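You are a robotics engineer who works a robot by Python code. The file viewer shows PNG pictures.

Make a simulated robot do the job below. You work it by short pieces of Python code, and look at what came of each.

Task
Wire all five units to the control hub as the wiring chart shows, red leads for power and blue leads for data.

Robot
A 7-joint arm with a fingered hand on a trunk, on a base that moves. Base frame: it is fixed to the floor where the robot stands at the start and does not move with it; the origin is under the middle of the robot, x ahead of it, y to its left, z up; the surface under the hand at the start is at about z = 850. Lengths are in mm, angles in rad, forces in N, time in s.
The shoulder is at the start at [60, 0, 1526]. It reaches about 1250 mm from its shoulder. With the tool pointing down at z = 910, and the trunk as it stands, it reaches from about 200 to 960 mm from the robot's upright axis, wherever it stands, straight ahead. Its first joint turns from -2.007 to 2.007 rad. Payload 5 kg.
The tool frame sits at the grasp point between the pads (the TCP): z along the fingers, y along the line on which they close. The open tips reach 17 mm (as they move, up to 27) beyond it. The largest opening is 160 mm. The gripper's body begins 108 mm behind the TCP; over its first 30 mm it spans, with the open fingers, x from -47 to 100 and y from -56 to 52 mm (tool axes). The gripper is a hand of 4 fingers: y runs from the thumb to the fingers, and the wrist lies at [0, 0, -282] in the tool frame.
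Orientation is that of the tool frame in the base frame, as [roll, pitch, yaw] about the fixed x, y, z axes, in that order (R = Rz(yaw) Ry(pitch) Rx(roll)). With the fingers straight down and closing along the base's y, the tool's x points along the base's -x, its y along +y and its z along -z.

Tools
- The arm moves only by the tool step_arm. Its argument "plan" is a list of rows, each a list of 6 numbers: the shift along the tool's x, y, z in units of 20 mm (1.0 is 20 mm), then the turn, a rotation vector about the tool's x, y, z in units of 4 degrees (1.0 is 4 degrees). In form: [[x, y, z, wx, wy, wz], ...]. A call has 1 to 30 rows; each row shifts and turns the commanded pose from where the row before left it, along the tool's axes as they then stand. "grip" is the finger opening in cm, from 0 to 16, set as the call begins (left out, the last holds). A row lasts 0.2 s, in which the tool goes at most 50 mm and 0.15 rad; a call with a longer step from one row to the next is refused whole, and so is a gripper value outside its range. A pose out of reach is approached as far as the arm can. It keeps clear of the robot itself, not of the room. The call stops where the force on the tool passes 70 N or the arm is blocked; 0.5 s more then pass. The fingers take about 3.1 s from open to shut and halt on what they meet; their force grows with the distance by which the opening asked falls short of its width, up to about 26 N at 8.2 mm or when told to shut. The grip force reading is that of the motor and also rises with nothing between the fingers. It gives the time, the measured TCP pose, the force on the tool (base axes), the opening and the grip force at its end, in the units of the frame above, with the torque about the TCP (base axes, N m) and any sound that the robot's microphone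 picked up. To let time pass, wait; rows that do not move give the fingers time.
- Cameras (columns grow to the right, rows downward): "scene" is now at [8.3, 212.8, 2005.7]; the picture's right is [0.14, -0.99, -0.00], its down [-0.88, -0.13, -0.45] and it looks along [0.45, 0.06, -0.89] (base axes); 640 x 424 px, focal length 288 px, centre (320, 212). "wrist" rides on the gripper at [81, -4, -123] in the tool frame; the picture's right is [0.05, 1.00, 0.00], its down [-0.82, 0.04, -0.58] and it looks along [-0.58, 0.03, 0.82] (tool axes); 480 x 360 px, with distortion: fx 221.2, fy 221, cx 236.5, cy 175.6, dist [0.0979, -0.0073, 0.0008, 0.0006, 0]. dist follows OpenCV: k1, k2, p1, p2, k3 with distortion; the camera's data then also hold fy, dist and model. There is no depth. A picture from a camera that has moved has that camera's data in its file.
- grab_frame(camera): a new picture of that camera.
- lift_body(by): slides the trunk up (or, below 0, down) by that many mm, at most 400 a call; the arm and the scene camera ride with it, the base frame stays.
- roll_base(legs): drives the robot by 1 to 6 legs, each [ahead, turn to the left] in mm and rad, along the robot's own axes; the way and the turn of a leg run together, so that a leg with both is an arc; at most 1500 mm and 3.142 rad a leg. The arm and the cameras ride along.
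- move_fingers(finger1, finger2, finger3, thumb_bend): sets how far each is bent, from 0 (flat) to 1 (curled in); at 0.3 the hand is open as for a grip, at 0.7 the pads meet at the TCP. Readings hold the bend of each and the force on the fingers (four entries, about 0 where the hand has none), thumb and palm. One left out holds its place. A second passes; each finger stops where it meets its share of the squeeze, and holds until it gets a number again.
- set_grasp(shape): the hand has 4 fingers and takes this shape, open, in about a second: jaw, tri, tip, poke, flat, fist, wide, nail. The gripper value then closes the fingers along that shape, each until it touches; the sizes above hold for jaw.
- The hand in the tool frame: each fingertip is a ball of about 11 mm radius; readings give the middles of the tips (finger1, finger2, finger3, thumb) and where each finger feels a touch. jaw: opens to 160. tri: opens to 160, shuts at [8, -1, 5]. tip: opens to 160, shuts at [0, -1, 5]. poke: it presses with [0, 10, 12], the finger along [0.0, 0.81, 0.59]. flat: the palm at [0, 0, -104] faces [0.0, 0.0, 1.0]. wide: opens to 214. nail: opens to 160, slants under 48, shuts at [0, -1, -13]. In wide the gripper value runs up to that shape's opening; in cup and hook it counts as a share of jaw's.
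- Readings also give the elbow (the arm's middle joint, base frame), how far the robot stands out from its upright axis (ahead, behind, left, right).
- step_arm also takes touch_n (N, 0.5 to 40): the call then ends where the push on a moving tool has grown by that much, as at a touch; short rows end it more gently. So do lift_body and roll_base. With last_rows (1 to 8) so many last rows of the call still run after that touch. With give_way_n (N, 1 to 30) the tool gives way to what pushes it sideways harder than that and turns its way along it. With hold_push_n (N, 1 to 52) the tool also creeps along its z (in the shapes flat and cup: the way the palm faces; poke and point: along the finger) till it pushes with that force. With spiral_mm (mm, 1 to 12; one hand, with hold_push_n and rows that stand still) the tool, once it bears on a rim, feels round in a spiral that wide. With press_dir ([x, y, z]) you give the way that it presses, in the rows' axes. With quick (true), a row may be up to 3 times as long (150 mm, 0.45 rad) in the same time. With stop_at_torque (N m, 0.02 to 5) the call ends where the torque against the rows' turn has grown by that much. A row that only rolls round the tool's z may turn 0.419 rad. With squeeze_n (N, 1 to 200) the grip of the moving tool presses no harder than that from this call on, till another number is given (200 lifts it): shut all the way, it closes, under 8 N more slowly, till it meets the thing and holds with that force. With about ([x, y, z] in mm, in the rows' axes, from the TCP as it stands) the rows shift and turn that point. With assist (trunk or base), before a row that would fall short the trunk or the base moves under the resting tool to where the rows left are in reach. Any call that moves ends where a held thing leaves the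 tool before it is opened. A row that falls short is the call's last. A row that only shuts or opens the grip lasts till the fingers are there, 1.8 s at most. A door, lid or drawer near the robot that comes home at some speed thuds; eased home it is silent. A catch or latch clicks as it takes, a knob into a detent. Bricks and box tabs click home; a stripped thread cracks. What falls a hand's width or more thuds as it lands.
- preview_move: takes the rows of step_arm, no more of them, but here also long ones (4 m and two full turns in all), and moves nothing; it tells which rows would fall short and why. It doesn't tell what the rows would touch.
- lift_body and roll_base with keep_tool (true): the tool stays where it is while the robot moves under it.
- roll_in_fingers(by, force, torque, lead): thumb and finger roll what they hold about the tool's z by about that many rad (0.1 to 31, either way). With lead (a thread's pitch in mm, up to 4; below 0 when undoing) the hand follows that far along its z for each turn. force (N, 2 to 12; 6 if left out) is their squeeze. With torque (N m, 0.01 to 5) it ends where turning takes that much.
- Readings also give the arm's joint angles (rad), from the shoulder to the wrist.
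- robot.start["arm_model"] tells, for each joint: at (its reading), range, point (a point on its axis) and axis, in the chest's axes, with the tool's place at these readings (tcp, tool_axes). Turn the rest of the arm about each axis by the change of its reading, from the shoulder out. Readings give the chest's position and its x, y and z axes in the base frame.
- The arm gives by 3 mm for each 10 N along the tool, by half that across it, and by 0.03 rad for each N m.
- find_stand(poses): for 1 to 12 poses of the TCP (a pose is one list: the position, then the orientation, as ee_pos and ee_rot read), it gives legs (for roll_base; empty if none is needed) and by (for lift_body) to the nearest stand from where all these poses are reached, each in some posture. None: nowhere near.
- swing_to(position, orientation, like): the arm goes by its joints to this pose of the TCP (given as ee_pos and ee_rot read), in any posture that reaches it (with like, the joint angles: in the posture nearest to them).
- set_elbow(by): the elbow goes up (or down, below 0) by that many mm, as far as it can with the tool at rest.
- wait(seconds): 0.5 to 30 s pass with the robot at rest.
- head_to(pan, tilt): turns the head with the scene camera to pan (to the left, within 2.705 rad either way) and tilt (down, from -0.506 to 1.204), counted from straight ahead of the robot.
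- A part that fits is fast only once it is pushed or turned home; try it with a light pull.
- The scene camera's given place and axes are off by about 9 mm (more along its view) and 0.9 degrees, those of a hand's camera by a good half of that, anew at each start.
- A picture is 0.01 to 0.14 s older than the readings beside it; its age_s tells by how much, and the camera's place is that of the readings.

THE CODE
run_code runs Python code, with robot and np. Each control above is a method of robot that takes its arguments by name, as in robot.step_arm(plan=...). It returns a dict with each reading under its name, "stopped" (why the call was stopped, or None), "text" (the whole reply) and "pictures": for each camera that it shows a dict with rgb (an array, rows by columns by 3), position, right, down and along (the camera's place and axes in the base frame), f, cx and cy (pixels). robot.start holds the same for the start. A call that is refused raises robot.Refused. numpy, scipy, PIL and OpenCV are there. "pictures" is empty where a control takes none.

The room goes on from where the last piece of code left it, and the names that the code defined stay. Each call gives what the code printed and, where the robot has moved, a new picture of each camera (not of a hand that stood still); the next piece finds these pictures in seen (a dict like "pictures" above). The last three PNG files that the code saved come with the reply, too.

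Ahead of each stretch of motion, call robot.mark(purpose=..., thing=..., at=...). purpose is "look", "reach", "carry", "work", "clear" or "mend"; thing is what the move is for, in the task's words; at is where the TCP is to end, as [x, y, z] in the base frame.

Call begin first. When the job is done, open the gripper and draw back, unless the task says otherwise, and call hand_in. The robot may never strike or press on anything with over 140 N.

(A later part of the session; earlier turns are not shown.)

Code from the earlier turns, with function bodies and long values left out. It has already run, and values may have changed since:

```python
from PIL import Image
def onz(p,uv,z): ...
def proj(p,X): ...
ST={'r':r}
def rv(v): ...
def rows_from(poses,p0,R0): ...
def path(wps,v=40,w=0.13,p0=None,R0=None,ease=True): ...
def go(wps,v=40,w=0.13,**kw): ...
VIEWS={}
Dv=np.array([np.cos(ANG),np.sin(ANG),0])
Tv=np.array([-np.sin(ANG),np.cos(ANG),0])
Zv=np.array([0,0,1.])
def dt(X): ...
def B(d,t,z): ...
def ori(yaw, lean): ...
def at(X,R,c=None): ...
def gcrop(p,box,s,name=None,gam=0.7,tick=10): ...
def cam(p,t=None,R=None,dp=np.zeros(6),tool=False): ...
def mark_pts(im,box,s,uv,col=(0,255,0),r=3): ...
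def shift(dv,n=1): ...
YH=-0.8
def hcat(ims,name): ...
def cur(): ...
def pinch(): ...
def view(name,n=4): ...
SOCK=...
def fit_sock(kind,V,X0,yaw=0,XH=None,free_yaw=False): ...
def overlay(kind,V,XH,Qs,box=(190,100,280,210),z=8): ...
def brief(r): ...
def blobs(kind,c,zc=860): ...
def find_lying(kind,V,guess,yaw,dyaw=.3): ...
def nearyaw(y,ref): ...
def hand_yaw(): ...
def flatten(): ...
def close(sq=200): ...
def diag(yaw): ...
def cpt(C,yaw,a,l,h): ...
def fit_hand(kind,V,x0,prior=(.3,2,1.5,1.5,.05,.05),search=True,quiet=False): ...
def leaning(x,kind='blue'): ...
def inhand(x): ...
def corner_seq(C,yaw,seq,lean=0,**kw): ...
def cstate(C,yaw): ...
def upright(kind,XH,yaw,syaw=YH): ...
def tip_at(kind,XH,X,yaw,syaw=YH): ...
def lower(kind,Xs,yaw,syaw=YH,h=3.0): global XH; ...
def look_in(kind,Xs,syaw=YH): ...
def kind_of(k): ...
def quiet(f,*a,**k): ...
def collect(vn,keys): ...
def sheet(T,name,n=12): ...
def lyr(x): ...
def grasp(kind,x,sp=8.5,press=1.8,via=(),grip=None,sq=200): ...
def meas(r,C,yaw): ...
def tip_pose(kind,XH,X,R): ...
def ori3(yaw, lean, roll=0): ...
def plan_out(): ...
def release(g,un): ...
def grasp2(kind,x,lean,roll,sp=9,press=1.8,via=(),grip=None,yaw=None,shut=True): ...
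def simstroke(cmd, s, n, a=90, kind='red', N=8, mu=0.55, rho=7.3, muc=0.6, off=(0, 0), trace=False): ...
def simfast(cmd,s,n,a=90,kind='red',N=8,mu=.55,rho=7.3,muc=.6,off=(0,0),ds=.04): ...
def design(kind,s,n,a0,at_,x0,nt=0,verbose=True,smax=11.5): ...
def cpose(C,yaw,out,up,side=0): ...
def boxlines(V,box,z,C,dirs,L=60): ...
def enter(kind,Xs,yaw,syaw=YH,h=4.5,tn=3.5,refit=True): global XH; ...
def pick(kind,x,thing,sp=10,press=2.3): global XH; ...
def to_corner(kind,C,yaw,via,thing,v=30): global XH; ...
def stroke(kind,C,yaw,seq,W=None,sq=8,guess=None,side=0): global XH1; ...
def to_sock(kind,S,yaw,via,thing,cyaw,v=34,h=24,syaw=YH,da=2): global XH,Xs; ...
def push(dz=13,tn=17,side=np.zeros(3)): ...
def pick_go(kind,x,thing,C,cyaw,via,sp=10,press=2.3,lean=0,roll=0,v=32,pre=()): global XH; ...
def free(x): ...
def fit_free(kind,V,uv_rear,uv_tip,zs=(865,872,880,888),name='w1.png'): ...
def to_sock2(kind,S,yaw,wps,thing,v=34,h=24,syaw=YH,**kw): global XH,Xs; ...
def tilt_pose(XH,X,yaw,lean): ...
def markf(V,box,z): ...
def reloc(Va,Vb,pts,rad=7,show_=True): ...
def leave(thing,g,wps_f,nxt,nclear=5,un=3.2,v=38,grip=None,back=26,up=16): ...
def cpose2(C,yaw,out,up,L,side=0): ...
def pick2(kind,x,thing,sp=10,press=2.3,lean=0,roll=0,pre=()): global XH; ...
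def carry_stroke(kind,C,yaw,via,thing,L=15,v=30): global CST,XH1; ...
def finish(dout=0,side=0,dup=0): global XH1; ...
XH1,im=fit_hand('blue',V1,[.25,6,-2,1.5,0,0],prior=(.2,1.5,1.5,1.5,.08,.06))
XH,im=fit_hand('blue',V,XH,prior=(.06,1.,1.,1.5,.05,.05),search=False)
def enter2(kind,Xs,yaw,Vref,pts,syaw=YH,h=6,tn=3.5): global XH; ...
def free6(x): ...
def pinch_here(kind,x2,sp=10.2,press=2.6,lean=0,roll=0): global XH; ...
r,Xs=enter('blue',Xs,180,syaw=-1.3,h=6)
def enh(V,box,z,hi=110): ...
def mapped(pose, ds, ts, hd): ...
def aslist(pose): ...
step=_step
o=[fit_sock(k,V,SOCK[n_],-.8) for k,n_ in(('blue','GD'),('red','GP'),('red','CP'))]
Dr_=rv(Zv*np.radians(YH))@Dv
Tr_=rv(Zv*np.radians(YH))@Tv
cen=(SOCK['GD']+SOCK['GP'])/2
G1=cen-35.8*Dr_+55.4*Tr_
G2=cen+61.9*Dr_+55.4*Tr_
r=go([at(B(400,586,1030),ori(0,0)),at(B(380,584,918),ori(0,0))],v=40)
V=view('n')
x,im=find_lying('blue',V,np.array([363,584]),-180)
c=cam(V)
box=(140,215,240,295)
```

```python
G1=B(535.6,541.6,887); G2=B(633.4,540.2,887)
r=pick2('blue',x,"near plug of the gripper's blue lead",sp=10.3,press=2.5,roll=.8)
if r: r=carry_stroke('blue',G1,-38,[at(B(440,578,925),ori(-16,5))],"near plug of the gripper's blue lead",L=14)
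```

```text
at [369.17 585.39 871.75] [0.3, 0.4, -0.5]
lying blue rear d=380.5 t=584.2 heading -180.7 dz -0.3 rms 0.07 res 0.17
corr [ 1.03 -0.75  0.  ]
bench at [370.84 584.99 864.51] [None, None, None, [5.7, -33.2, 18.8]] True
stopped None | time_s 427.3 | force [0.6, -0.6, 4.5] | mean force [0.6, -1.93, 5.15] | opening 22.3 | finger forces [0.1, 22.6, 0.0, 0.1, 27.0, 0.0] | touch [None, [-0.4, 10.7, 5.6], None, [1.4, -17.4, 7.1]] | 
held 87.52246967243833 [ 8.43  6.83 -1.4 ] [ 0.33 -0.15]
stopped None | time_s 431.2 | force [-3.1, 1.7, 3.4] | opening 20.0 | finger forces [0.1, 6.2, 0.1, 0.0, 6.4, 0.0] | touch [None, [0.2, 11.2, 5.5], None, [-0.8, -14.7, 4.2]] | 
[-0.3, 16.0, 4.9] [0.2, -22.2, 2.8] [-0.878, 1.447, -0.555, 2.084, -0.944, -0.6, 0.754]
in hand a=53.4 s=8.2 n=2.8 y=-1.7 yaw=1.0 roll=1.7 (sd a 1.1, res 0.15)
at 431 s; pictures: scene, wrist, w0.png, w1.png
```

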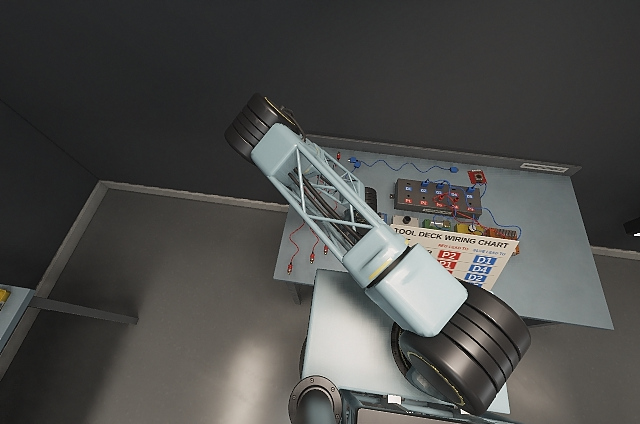

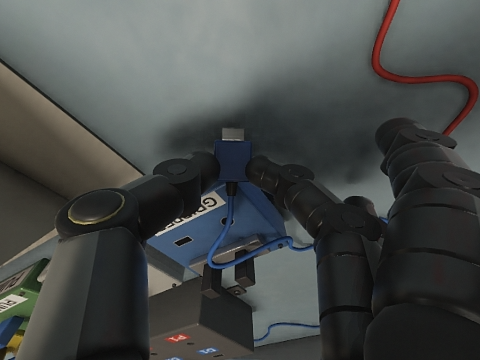

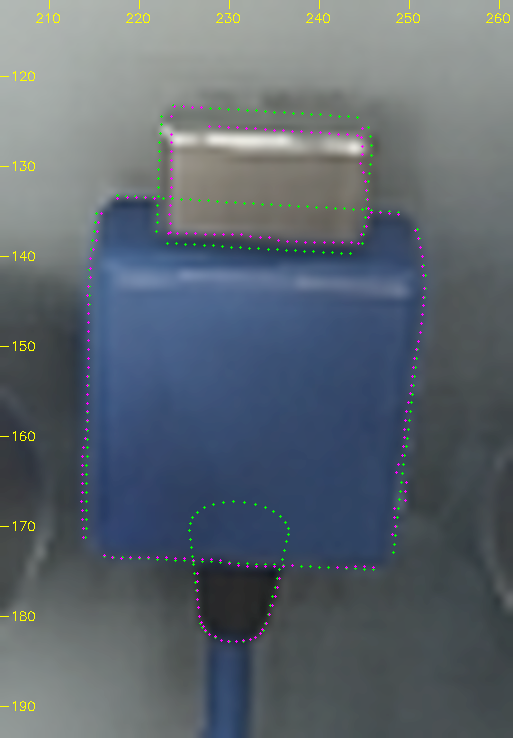

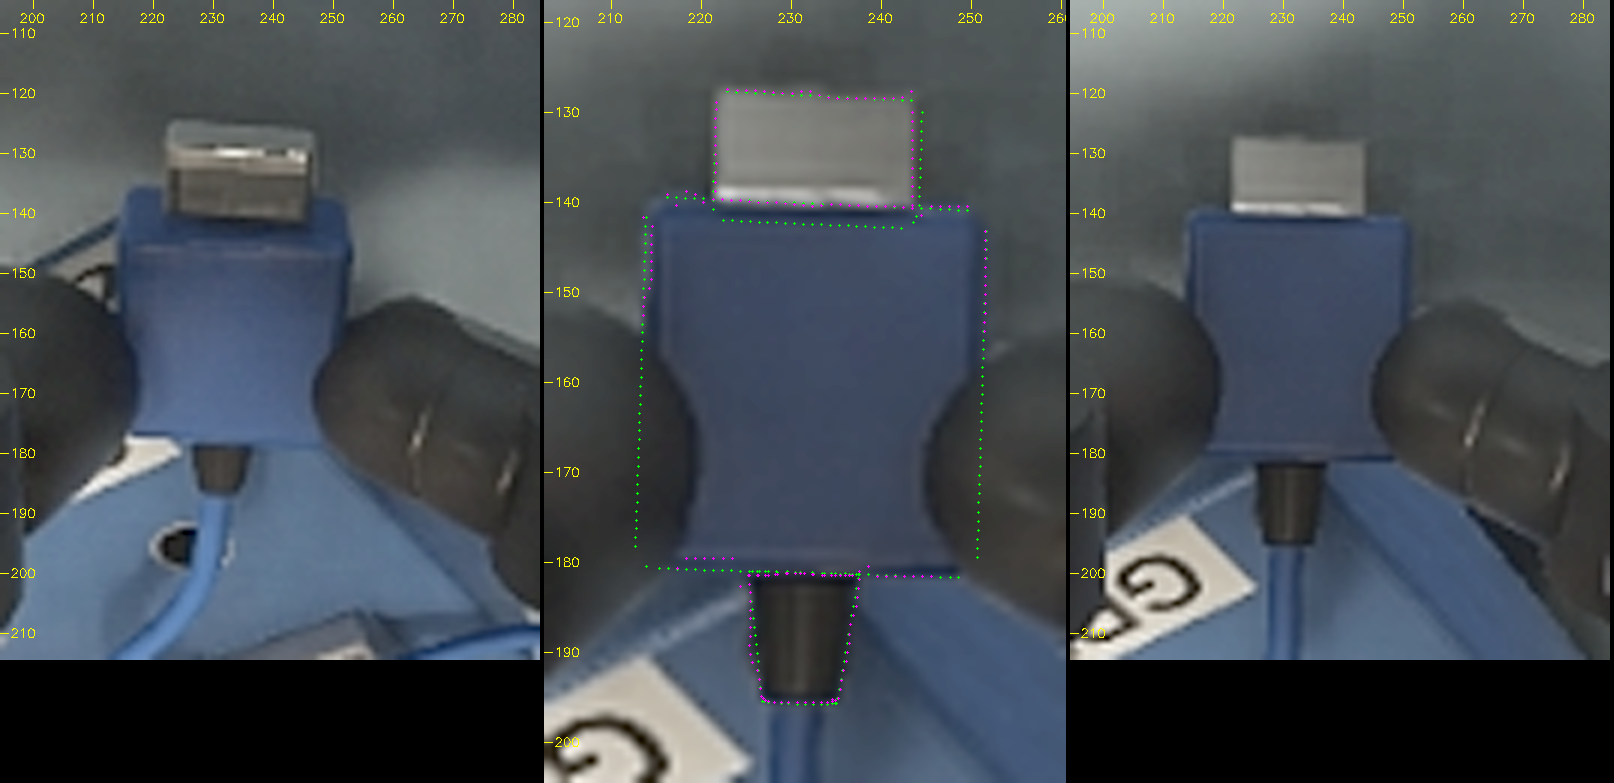

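```python
r=finish(dout=0)
```

```text
stopped None | time_s 432.7 | force [-2.7, 2.1, 1.0] | opening 19.3 | finger forces [0.0, 5.7, 0.0, 0.0, 5.7, 0.0] | touch [None, [-0.1, 11.9, 4.6], None, [0.6, -14.6, 4.2]] | 
measured P out 7.2 up -6.9 side 1.3
[-0.3, 16.0, 4.9] [0.2, -22.2, 2.8]
in hand a=15.8 s=8.0 n=-0.6 y=-1.6 yaw=2.6 roll=1.0 (sd a 0.8, res 0.09)
at 433 s; pictures: scene, wrist, w1.png
```

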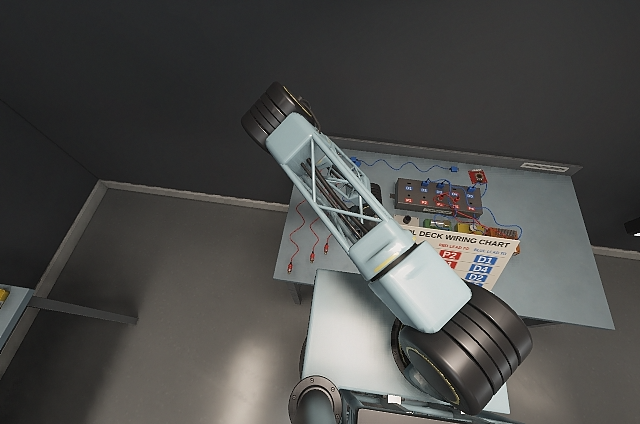

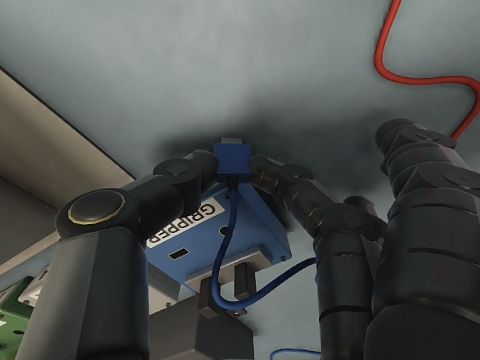

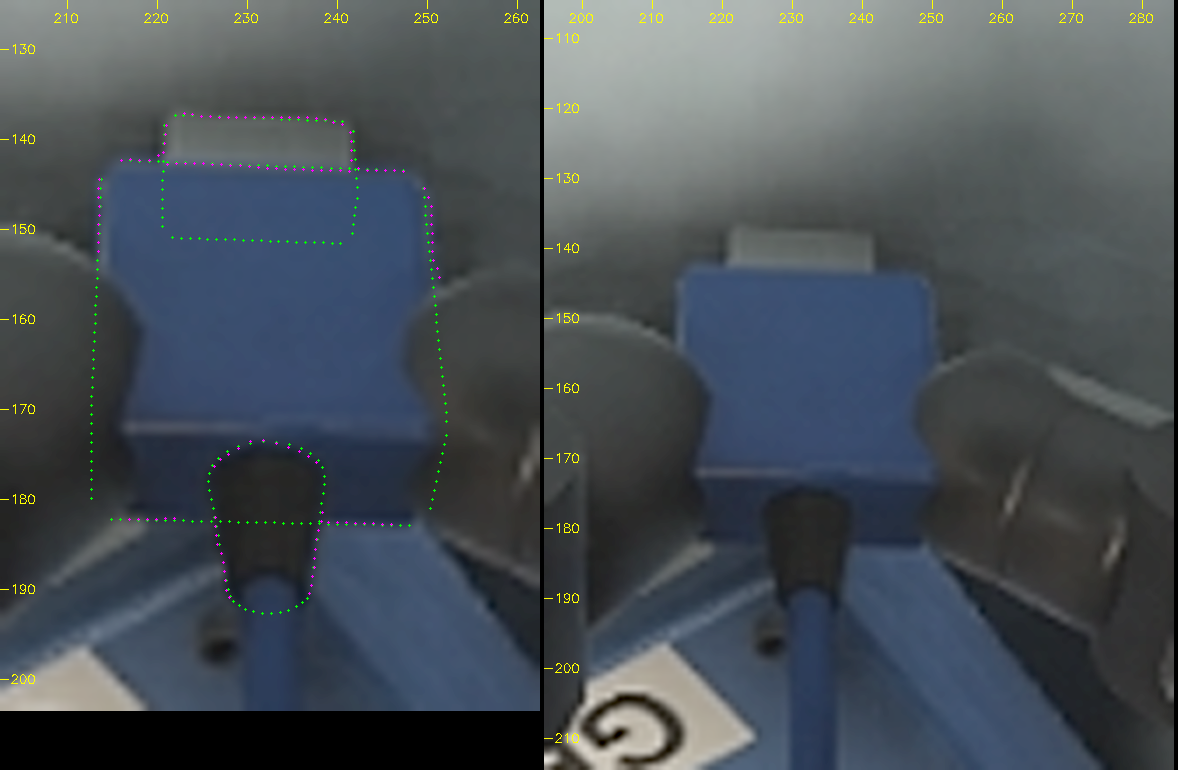

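```python
def more(L,inw,n=3,dz=0,a0=None):
    global XH1
    kind=CST['kind']; p,R=ST['want']; c_=np.array([0,XH1[3],4.4]); P=p+R@c_; yv=R[:,1]; o_=diag(CST['yaw'])
    poses=[at(P-o_*inw*k+Zv*dz*k,rv(yv*np.radians(L*k))@R,c_) for k in np.arange(1,n+1)/n]
    r=step(rows_from(poses,p,R)); brief(r); print(r['fingertips'][1],r['fingertips'][3], 'lean',np.degrees(np.arcsin(-cur()[1][:,2]@o_)))
    V1=view('c3',3); XH1,im=fit_hand(kind,V1,[XH1[0]-np.radians(L)*.8,XH1[1],XH1[2]-inw,XH1[3],XH1[4],0],prior=(.12,1.,1.,1.,.08,.001 if kind=='red' else .06))
    hcat([im,gcrop(V1,(195,105,285,215),7)],'w1.png'); return r
# sign check: a turn about +y of the tool must lean the fingers outward (toward the camera side)
R=cur()[1]; print((rv(R[:,1]*.1)@R)[:,2]@diag(-38), R[:,2]@diag(-38))
if (rv(R[:,1]*.1)@R)[:,2]@diag(-38)>.05: r=more(10,1.1)
```

```text
0.09902157641290434 -0.0008150629330322503
stopped None | time_s 433.8 | force [-3.9, 3.0, -1.1] | opening 19.3 | finger forces [0.0, 5.4, 0.0, 0.0, 5.0, 0.1] | touch [None, [-0.4, 10.9, 5.1], None, [0.8, -14.9, 3.9]] | 
[-0.3, 16.0, 4.9] [0.2, -22.2, 2.8] lean -10.005401980938311
in hand a=8.1 s=7.8 n=-2.0 y=-1.4 yaw=3.0 roll=0.9 (sd a 0.5, res 0.14)
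at 434 s; pictures: scene, wrist, w1.png
```

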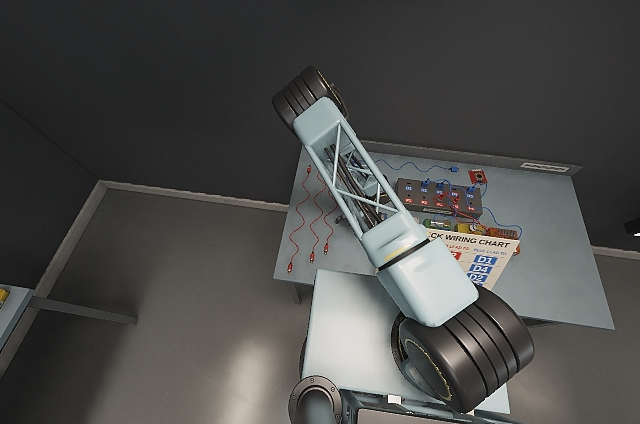

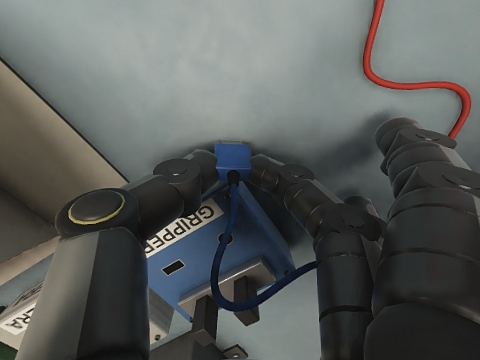

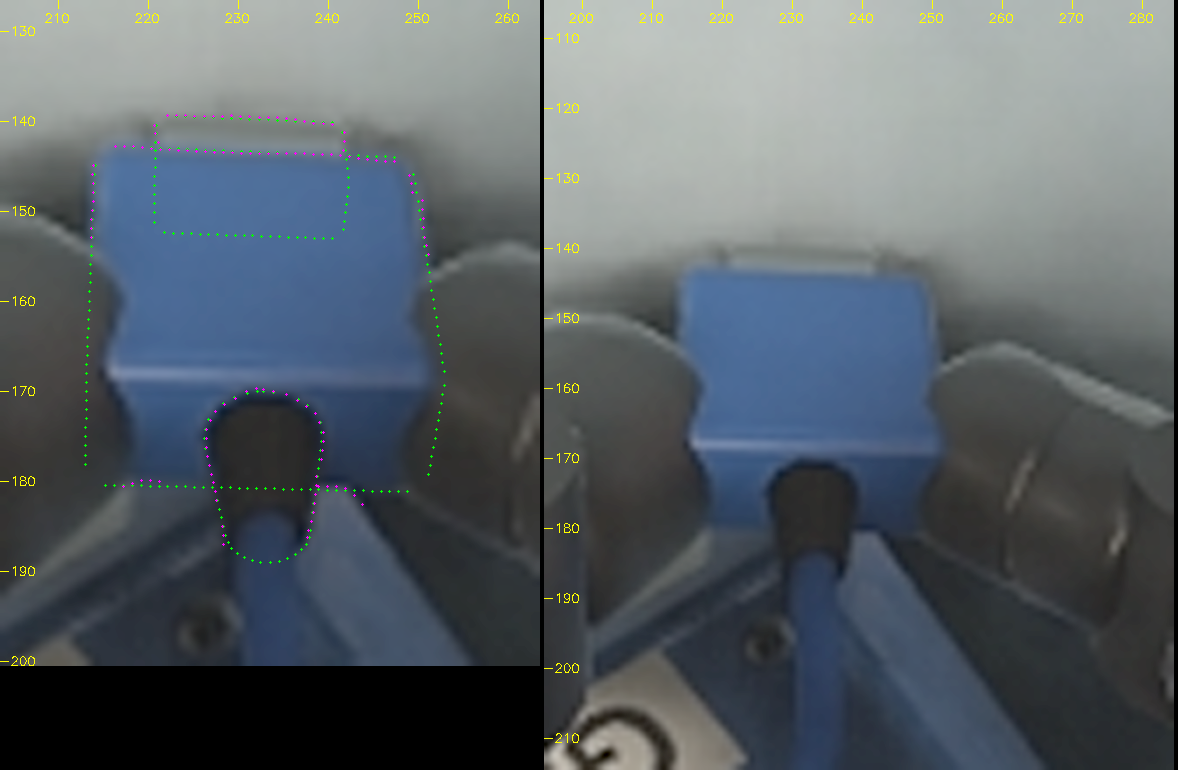

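```python
def to_sock(kind,S,yaw,via,thing,cyaw,v=34,h=24,syaw=YH,da=2,lean0=0):
    global XH,Xs
    XH=XH1.copy(); XH[0]+=np.radians(da); P0=B(*pinch()); o=diag(cyaw)
    wps=[at(P0+o*9+Zv*14,ori(cyaw,lean0))]+list(via)+[tip_at(kind,XH,S+Zv*h,yaw,syaw)]
    t=robot.preview_move(plan=path(wps,v=v)[0][:30])['text']
    if not t.startswith('every row'): print(t); return None
    robot.mark(purpose='carry',thing=thing,at=[float(v) for v in wps[-1][0]])
    r=go(wps,v=v,squeeze_n=200); brief(r); print(r['fingertips'],r['joint angles'],r['elbow'])
    V=view('h'); XH,im=fit_hand(kind,V,XH,prior=(.12,1.5,1.5,1.5,.08,.001 if kind=='red' else .05)); Xs,sy,Q=fit_sock(kind,V,S,syaw,XH,free_yaw=True); hcat([im,overlay(kind,V,XH,Q,(190,70,280,210),6)],'w1.png'); return r
print(ST['r']['joints allow a turn about the tool\'s z of'])
r=to_sock('blue',SOCK['GD'],180,[at(B(545,572,955),ori(-22,0)),at(B(590,578,985),ori(40,0)),at(B(600,525,988),ori(115,5)),at(B(577,468,975),ori(172,12))],"blue plug, to the gripper's data socket",-38,v=36,da=6,lean0=-8)
```

```text
[2.094, -3.84]
stopped None | time_s 441.5 | force [0.1, 0.4, -0.1] | opening 18.0 | finger forces [0.1, 22.7, 0.0, 0.0, 22.7, 0.0] | touch [None, [-0.7, 12.0, 4.9], None, [0.2, -14.2, 2.8]] | 
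[[29.6, 94.6, 3.9], [-0.3, 16.0, 4.9], [-30.8, 94.4, 5.1], [0.3, -19.0, 3.5]] [-0.841, 1.585, -0.904, 1.902, -1.59, -1.031, -2.55] [313.6, 856.3, 1493.7]
in hand a=11.1 s=7.5 n=-1.1 y=-0.9 yaw=3.3 roll=1.4 (sd a 0.6, res 0.11)
socket [571.   461.34 887.  ] off map [ 0.16 -0.43] yaw -3.1 grow -0.15 n 77 score 5.1
at 442 s; pictures: scene, wrist, w1.png
```

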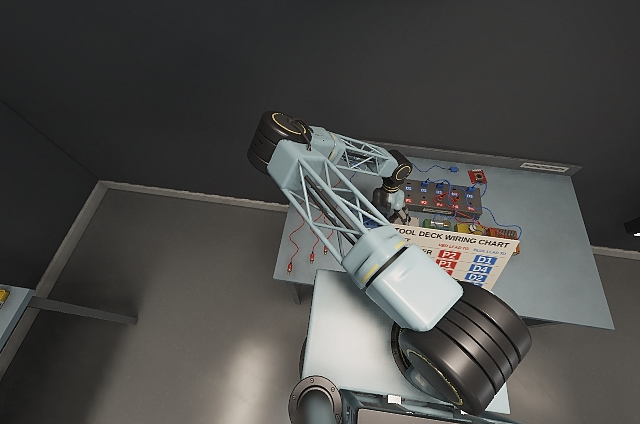

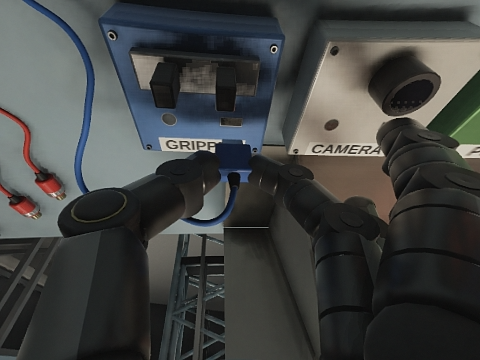

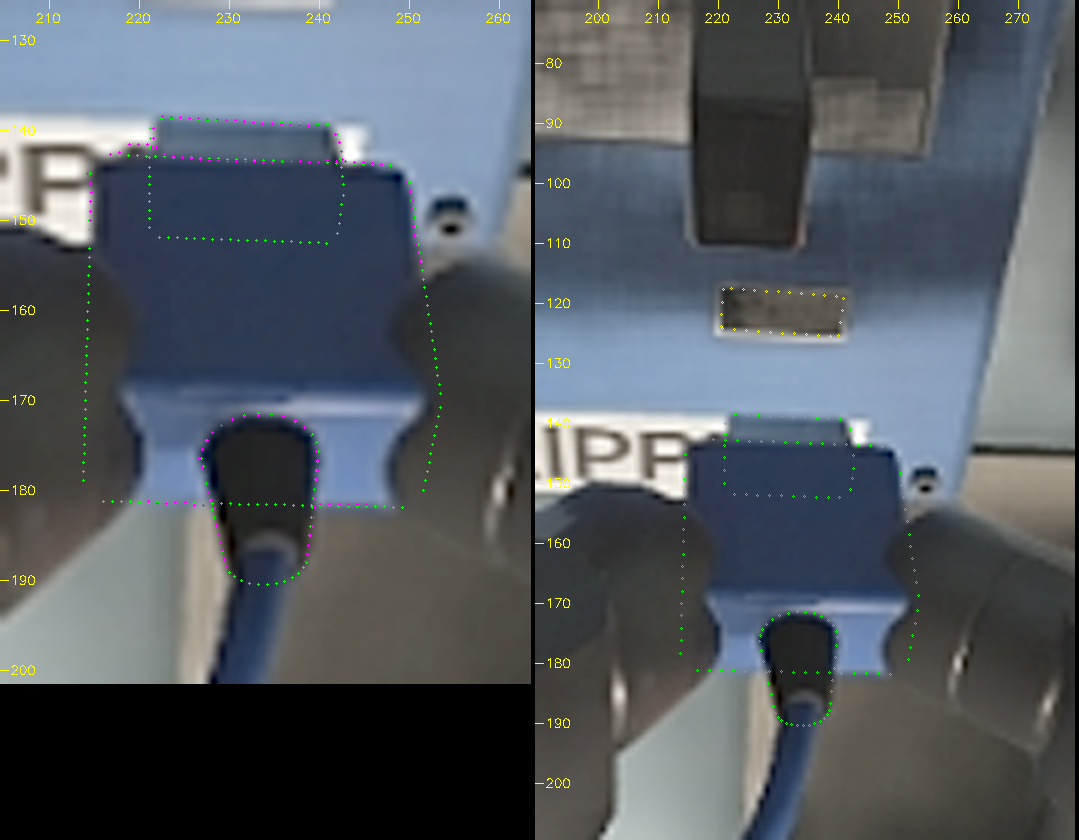

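```python
Vh=VIEWS['h']; VIEWS['GDh']=Vh
o=[fit_sock(k,Vh,SOCK[n_],YH) for k,n_ in(('blue','GD'),('red','GP'),('red','CP'))]
Xs=o[0][0]
robot.mark(purpose='work',thing="blue plug into the gripper's data socket",at=[float(v) for v in tip_at('blue',XH,Xs-Zv*8.7,180)[0]])
r=flatten(); print(r['fingertips'],r['finger forces'])
r,Xs=enter('blue',Xs,180,h=6,refit=False)
```

```text
socket [571.02 461.34 887.  ] off map [ 0.18 -0.42] yaw -0.8 grow -0.12 n 77 score 5.1
socket [571.62 511.32 887.  ] off map [ 0.45 -0.29] yaw -0.8 grow -0.29 n 56 score 5.7
socket [569.77 376.23 887.  ] off map [ 0.11 -0.94] yaw -0.8 grow 0.15 n 56 score 8.3
[[30.3, 125.1, -15.3], [-0.3, 16.0, 4.9], [-30.4, 124.9, -15.5], [0.3, -19.0, 3.5]] [0.0, 23.1, 0.0, 0.0, 23.1, 0.0]
in hand a=11.3 s=7.4 n=-1.0 y=-0.9 yaw=3.2 roll=1.3 (sd a 0.5, res 0.10)
correction [ 0.11 -0.13 -3.65]
stopped stopped in row 4: the force on the tool changed by as much as was asked; the commanded pose now lies on the row's line, as far along as the tool got | time_s 445.1 | force [-0.7, -1.6, 0.9] | opening 133.9 | finger forces [0.1, 24.0, 0.0, 0.0, 22.7, 0.0] | touch [None, [0.5, 11.9, 5.6], None, [-0.5, -13.6, 2.9]] | 
in hand a=10.7 s=7.5 n=-1.1 y=-0.8 yaw=3.0 roll=2.0 (sd a 0.9, res 0.14)
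tip-socket [-0.36  0.08 -1.58]
at 445 s; pictures: scene, wrist, w1.png
```

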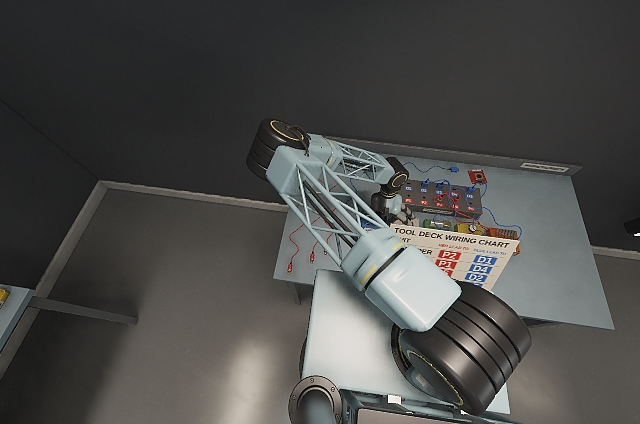

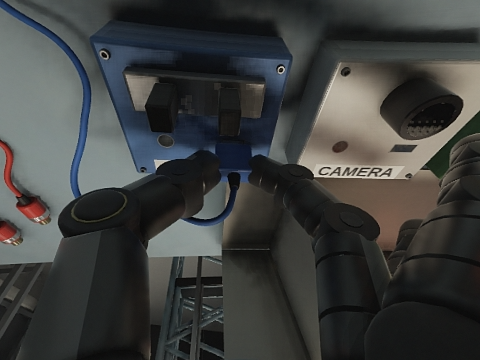

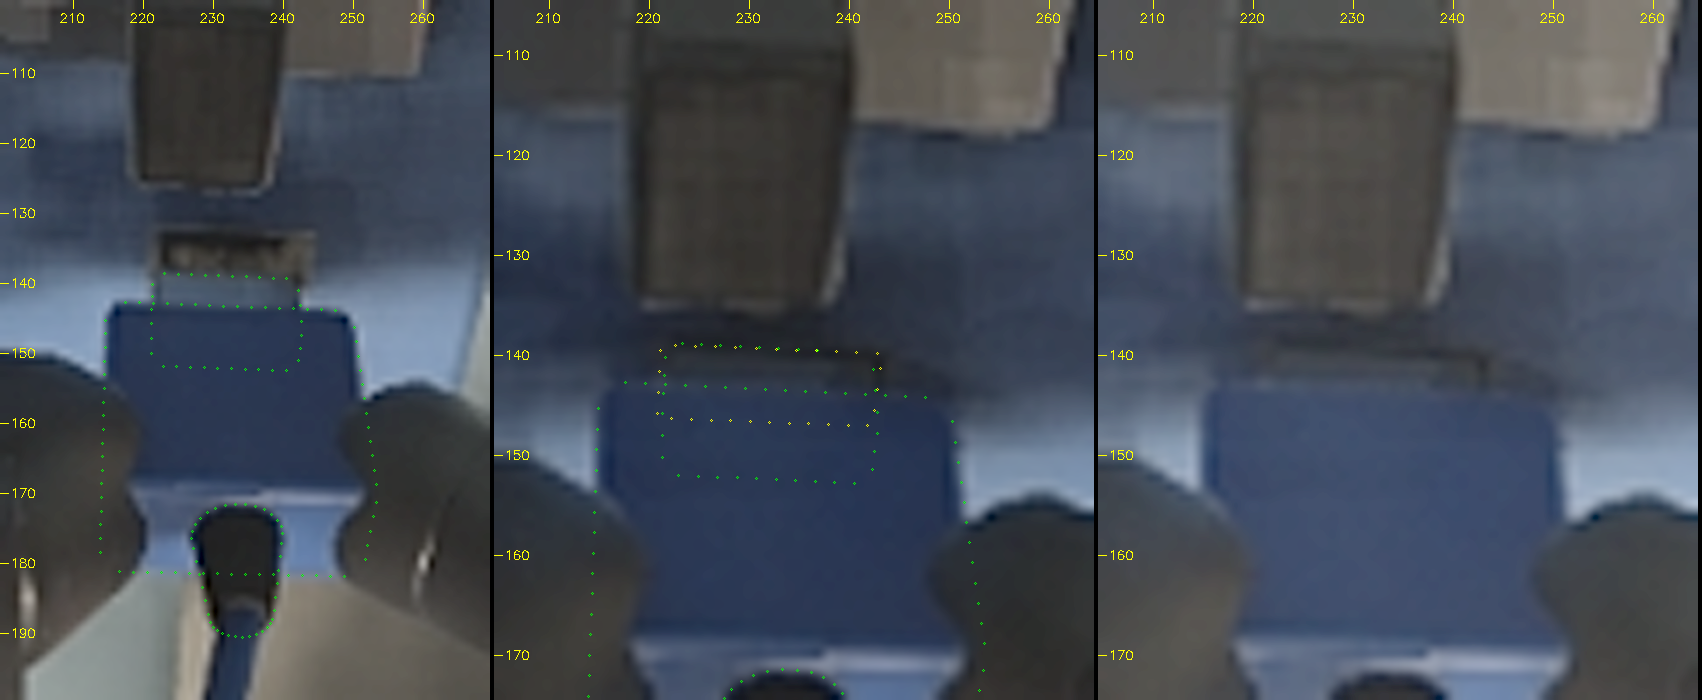

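```python
r=push(11.5,tn=15); print(pinch())
```

```text
stopped None | time_s 446.6 | force [0.2, 0.4, 8.3] | opening 133.7 | finger forces [0.1, 25.0, 0.0, 0.0, 24.9, 0.0] | touch [None, [0.2, 11.9, 4.8], None, [-0.6, -14.0, 3.2]] | 
['heard: snap']
[570.03 461.   905.02]
at 447 s; pictures: scene, wrist, w1.png
```

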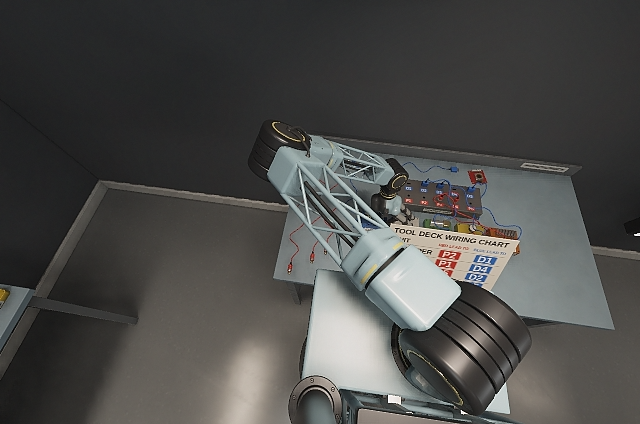

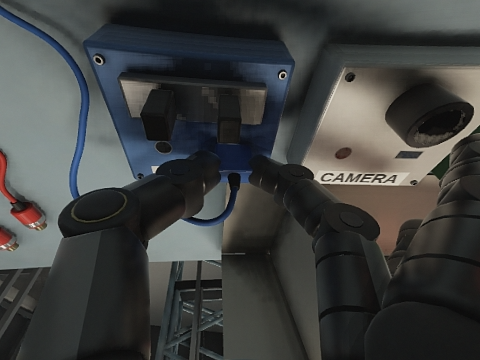

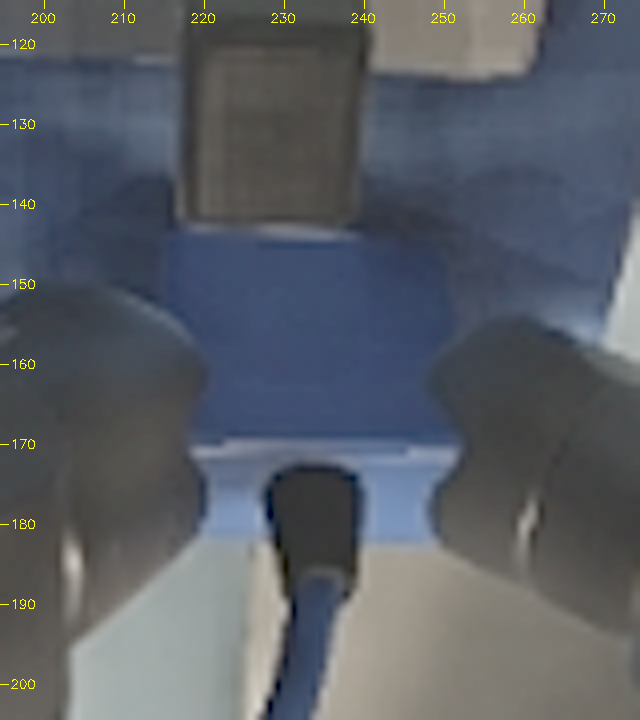

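```python
def leave(thing,g,wps_f,nxt,nclear=5,un=3.2,v=38,grip=None,back=26,up=16,look=None):
    P0=B(*pinch()); p,R=cur(); first=at(P0+Zv*(un+up)-R[:,2]*back,R)
    robot.mark(purpose='clear',thing=thing,at=[float(x) for x in first[0]])
    if g is not None:
        F=np.array(ST['r']['force']); r=step(shift(Zv*un+np.r_[F[:2]*.2,0],1)); r=step([[0]*6],grip=g)
        if r['opening']<g*10-4: r=step([[0]*6]*2)
        brief(r)
        if r['opening']<g*10-4 or max(r['finger forces'])>7: print('still touching'); return None
    wps=[first]+wps_f; rows,poses=path(wps,v=v)
    if look is not None: nclear=1+int(np.argmin([np.linalg.norm(q[0]-look) for q in poses]))
    r=step(rows[:nclear])
    if r['stopped'] or max(r['finger forces'])>2.5: brief(r); return None
    if look is not None: view('way',3)
    robot.mark(purpose='reach',thing=nxt,at=[float(x) for x in wps[-1][0]]); rows=rows[nclear:]; kw={} if grip is None else {'grip':grip}
    while rows:
        r=step(rows[:30],**kw); rows=rows[30:]; kw={}
        if r['stopped']: break
    brief(r); print(r['joint angles'],r['elbow'],pinch()); return r
SOCK['GD']=B(571.0,461.4,887); SOCK['GP']=B(571.6,511.3,887); SOCK['CP']=B(569.7,376.5,887); SOCK['CD']=B(569.0,326.6,887)
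r=leave("blue plug in the gripper unit",3.2,[at(B(620,468,1000),ori(180,5)),at(B(730,500,1000),ori(180,0)),at(B(815,565,955),ori(180,0)),at(B(835,578,918),ori(180,0))],"far plug of the gripper's blue lead",un=2.5,back=14,up=28,look=B(725,497,1004))
if r:
    V=view('n'); x,im=find_lying('blue',V,np.array([848,578]),0); Image.fromarray(im).save('w0.png')
    gcrop(VIEWS['way'],(0,0,480,360),3,'w1.png',gam=.6,tick=40)
```

```text
stopped None | time_s 448.2 | force [-0.2, 0.1, 0.1] | mean force [0.2, -0.22, 0.77] | opening 31.8 | finger forces [0.1, 0.0, 0.0, 0.1, 0.1, 0.0] | 
stopped None | time_s 451.5 | force [-0.6, -0.4, 0.3] | opening 31.6 | finger forces [0.1, 0.1, 0.0, 0.1, 0.0, 0.0] | 
[-0.74, 1.646, -0.995, 1.309, -1.658, -0.995, -2.133] [352.0, 818.1, 1450.2] [834.28 578.41 917.98]
lying blue rear d=871.5 t=579.0 heading -5.8 dz 0.2 rms 0.07 res 0.22
at 451 s; pictures: scene, wrist, w0.png, w1.png
```

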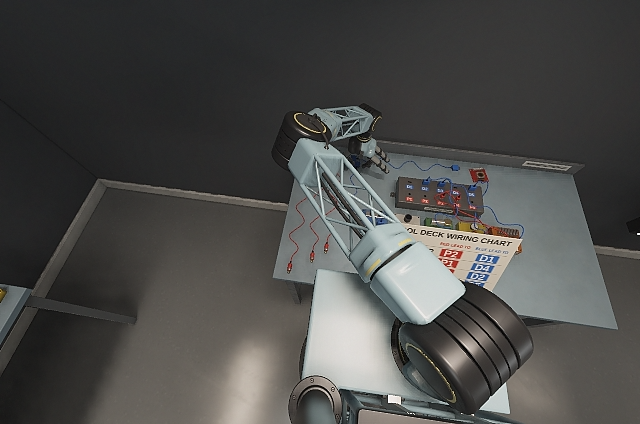

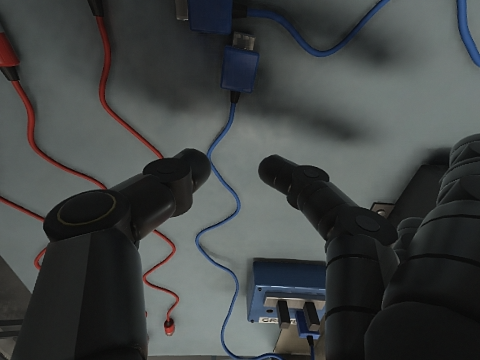

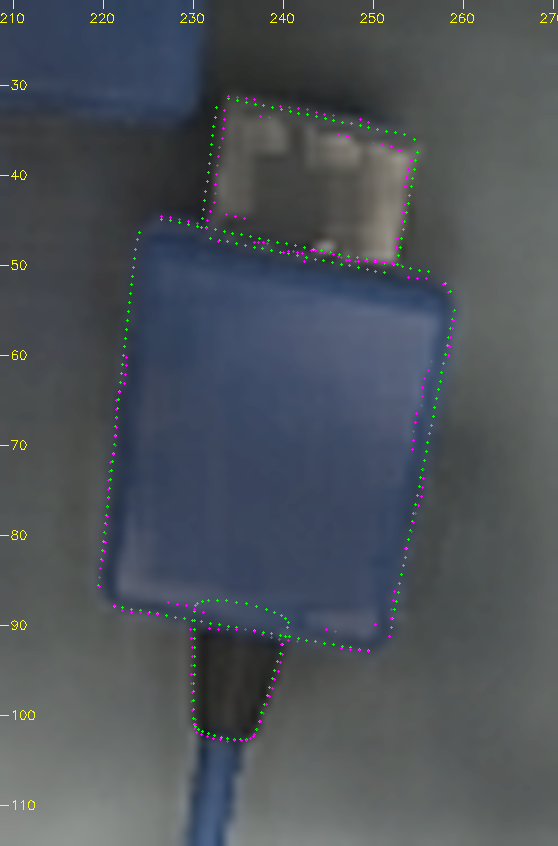

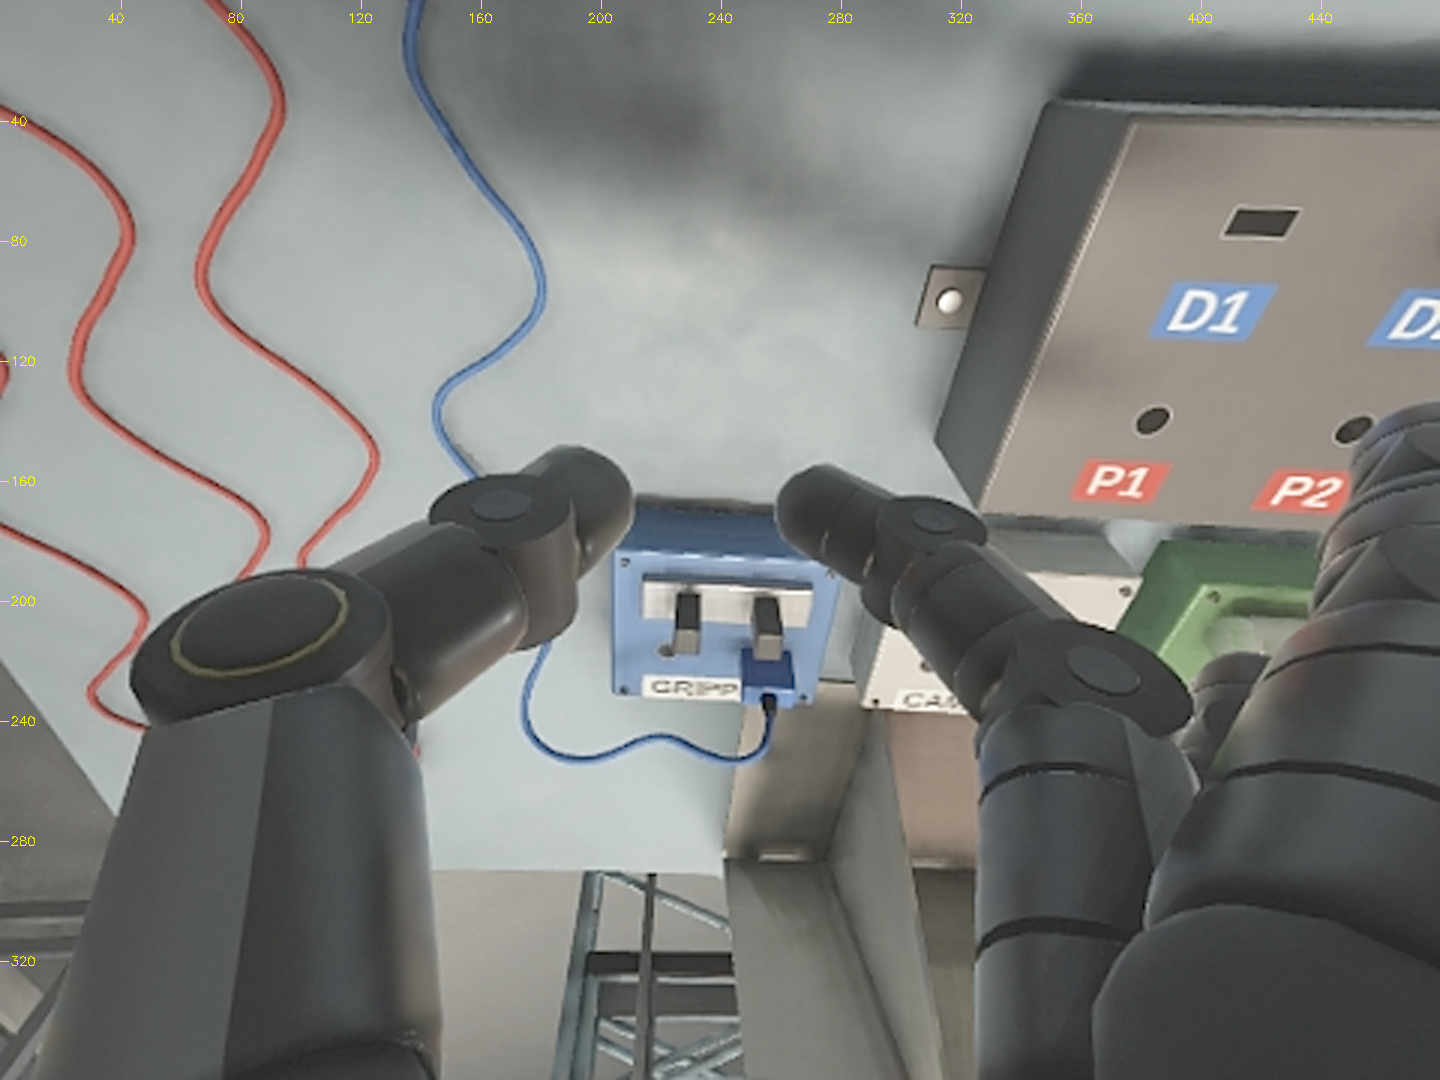

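```python
Vw=VIEWS['way']; VIEWS['wayD1']=Vw; c=cam(Vw)
o=[fit_sock(k,Vw,SOCK[n_],YH) for k,n_ in(('blue','D1'),('red','P1'),('red','P2'),('red','GP'))]
for uv in[(378,40.3),(326,170.5),(430,41.5),(420,173.5),(350,110)]: print(uv,dt(onz(c,np.array(uv,float),910.3)))
for uv in[(348.5,33),(311.5,146.5)]: print(uv,dt(onz(c,np.array(uv,float),850)))
c0=cam(VIEWS['now']); fit_sock('blue',VIEWS['now'],SOCK['D1'],YH)
for uv in[(34.5,104),(100,110),(200,118),(70,145)]: print('old',uv,dt(onz(c0,np.array(uv,float),910.3)))
H2=B(808.5,392,910.3); H1=B(681,393.5,910.3)
hcat([boxlines(Vw,(340,20,410,75),9,H2,[-Dr_,-Tr_,-Zv],L=61),boxlines(Vw,(300,130,360,185),9,H1,[Dr_,-Tr_,-Zv],L=61)],'w1.png')
gcrop(VIEWS['now'],(20,35,140,155),7,'w0.png')
```

```text
socket [781.56 343.58 910.3 ] off map [-1.41 -1.02] yaw -0.8 grow -0.12 n 88 score 8.7
socket [719.51 344.46 910.3 ] off map [-1.29 -0.99] yaw -0.8 grow -0.38 n 48 score 8.5
socket [718.74 278.68 910.3 ] off map [-1.26 -0.62] yaw -0.8 grow -0.51 n 48 score 7.1
socket [571.42 511.18 887.  ] off map [-0.18 -0.12] yaw -0.8 grow -1.08 n 28 score 5.7
(378, 40.3) [804.79 389.6  910.3 ]
(326, 170.5) [678.31 391.2  910.3 ]
(430, 41.5) [804.48 349.34 910.3 ]
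(420, 173.5) [680.06 287.3  910.3 ]
(350, 110) [749.14 389.9  910.3 ]
(348.5, 33) [806.84 389.18 850.  ]
(311.5, 146.5) [678.29 390.77 850.  ]
socket [784.52 343.04 910.3 ] off map [ 1.55 -1.56] yaw -0.8 grow -0.16 n 97 score 6.2
old (34.5, 104) [810.45 386.31 910.3 ]
old (100, 110) [809.54 355.48 910.3 ]
old (200, 118) [808.   299.95 910.3 ]
old (70, 145) [776.74 386.8  910.3 ]
at 451 s; pictures: w1.png, w0.png
```

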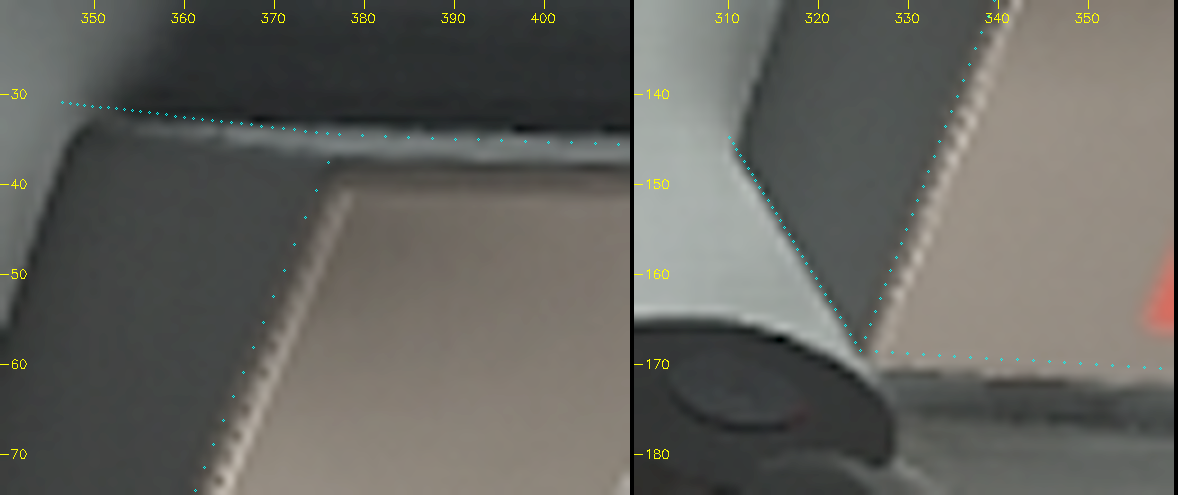

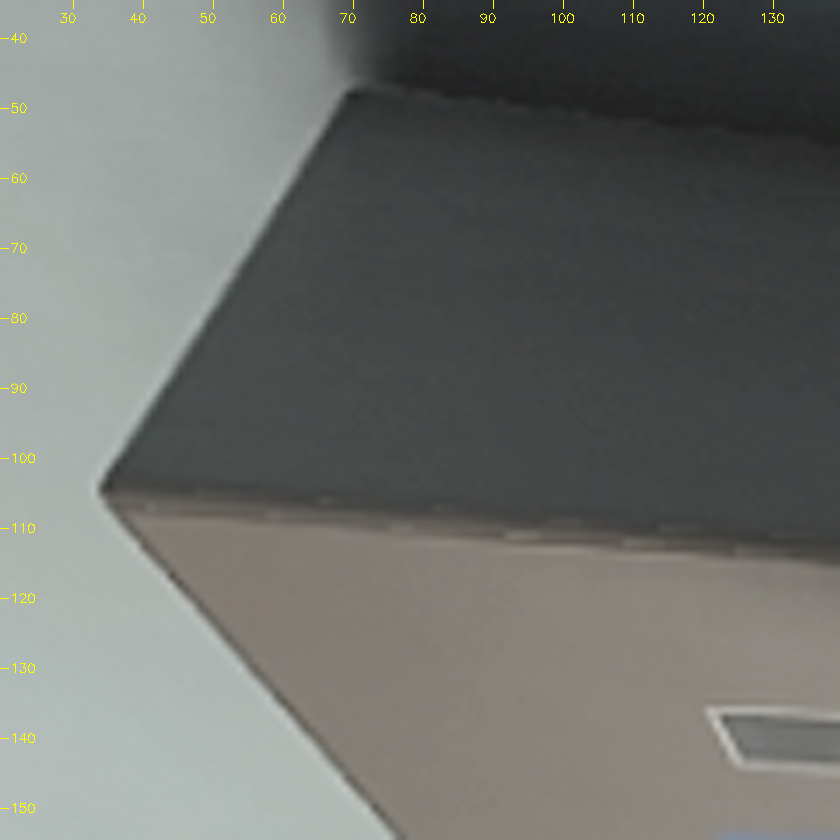

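```python
H2=B(807.0,391.4,910.3); H1=B(678.8,392.6,910.3)
for n_ in('D1','P1','P2'): SOCK[n_]=SOCK[n_]+B(-1.0,-.8,0)
print(robot.preview_move(plan=path([at(B(882,578,860),ori(174,0)),at(B(850,480,950),ori(195,5)),cpose2(H2,210,4,48,14),cpose2(H2,210,1.2,19,14),cpose2(H2,210,8,-7,0)],v=30)[0][:30])['text'])
r=pick2('blue',x,"far plug of the gripper's blue lead",sp=10.3,press=2.5,roll=.8)
if r: r=carry_stroke('blue',H2,210,[at(B(858,520,945),ori(188,4))],"far plug of the gripper's blue lead",L=14)
```

```text
every row is in reach
fingertips at the last pose, as now bent (base frame): [[841.0, 446.0, 921.0], [755.0, 504.0, 900.0], [795.0, 408.0, 920.0], [720.0, 546.0, 902.0]]
at [882.13 578.15 870.19] [-0.7, 0.1, 0.5]
lying blue rear d=870.8 t=579.5 heading -5.8 dz 0.9 rms 0.12 res 0.24
corr [-1.14  0.01  0.  ]
bench at [881.14 579.26 865.41] [None, None, None, [-1.1, -32.6, 18.6]] True
stopped None | time_s 455.5 | force [-0.2, 2.3, 6.1] | mean force [-1.2, 1.39, 6.41] | opening 24.1 | finger forces [0.1, 4.5, 0.0, 0.0, 9.8, 0.0] | touch [None, [-0.7, 10.6, 6.4], None, [-2.7, -21.8, 12.8]] | 
held 88.11972918149691 [ 9.91  7.28 -1.22] [-1.31 -0.01]
stopped None | time_s 459.6 | force [2.2, 1.0, 2.4] | opening 22.0 | finger forces [0.0, 6.7, 0.0, 0.0, 6.0, 0.0] | touch [None, [-0.8, 13.3, 5.3], None, [0.2, -13.1, 2.4]] | 
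[-0.5, 18.1, 6.2] [0.2, -22.4, 3.0] [-0.503, 1.628, -0.955, 1.333, -1.756, -0.979, -2.864]
in hand a=54.2 s=9.3 n=1.4 y=0.2 yaw=0.5 roll=1.6 (sd a 1.1, res 0.12)
at 460 s; pictures: scene, wrist, w0.png, w1.png
```

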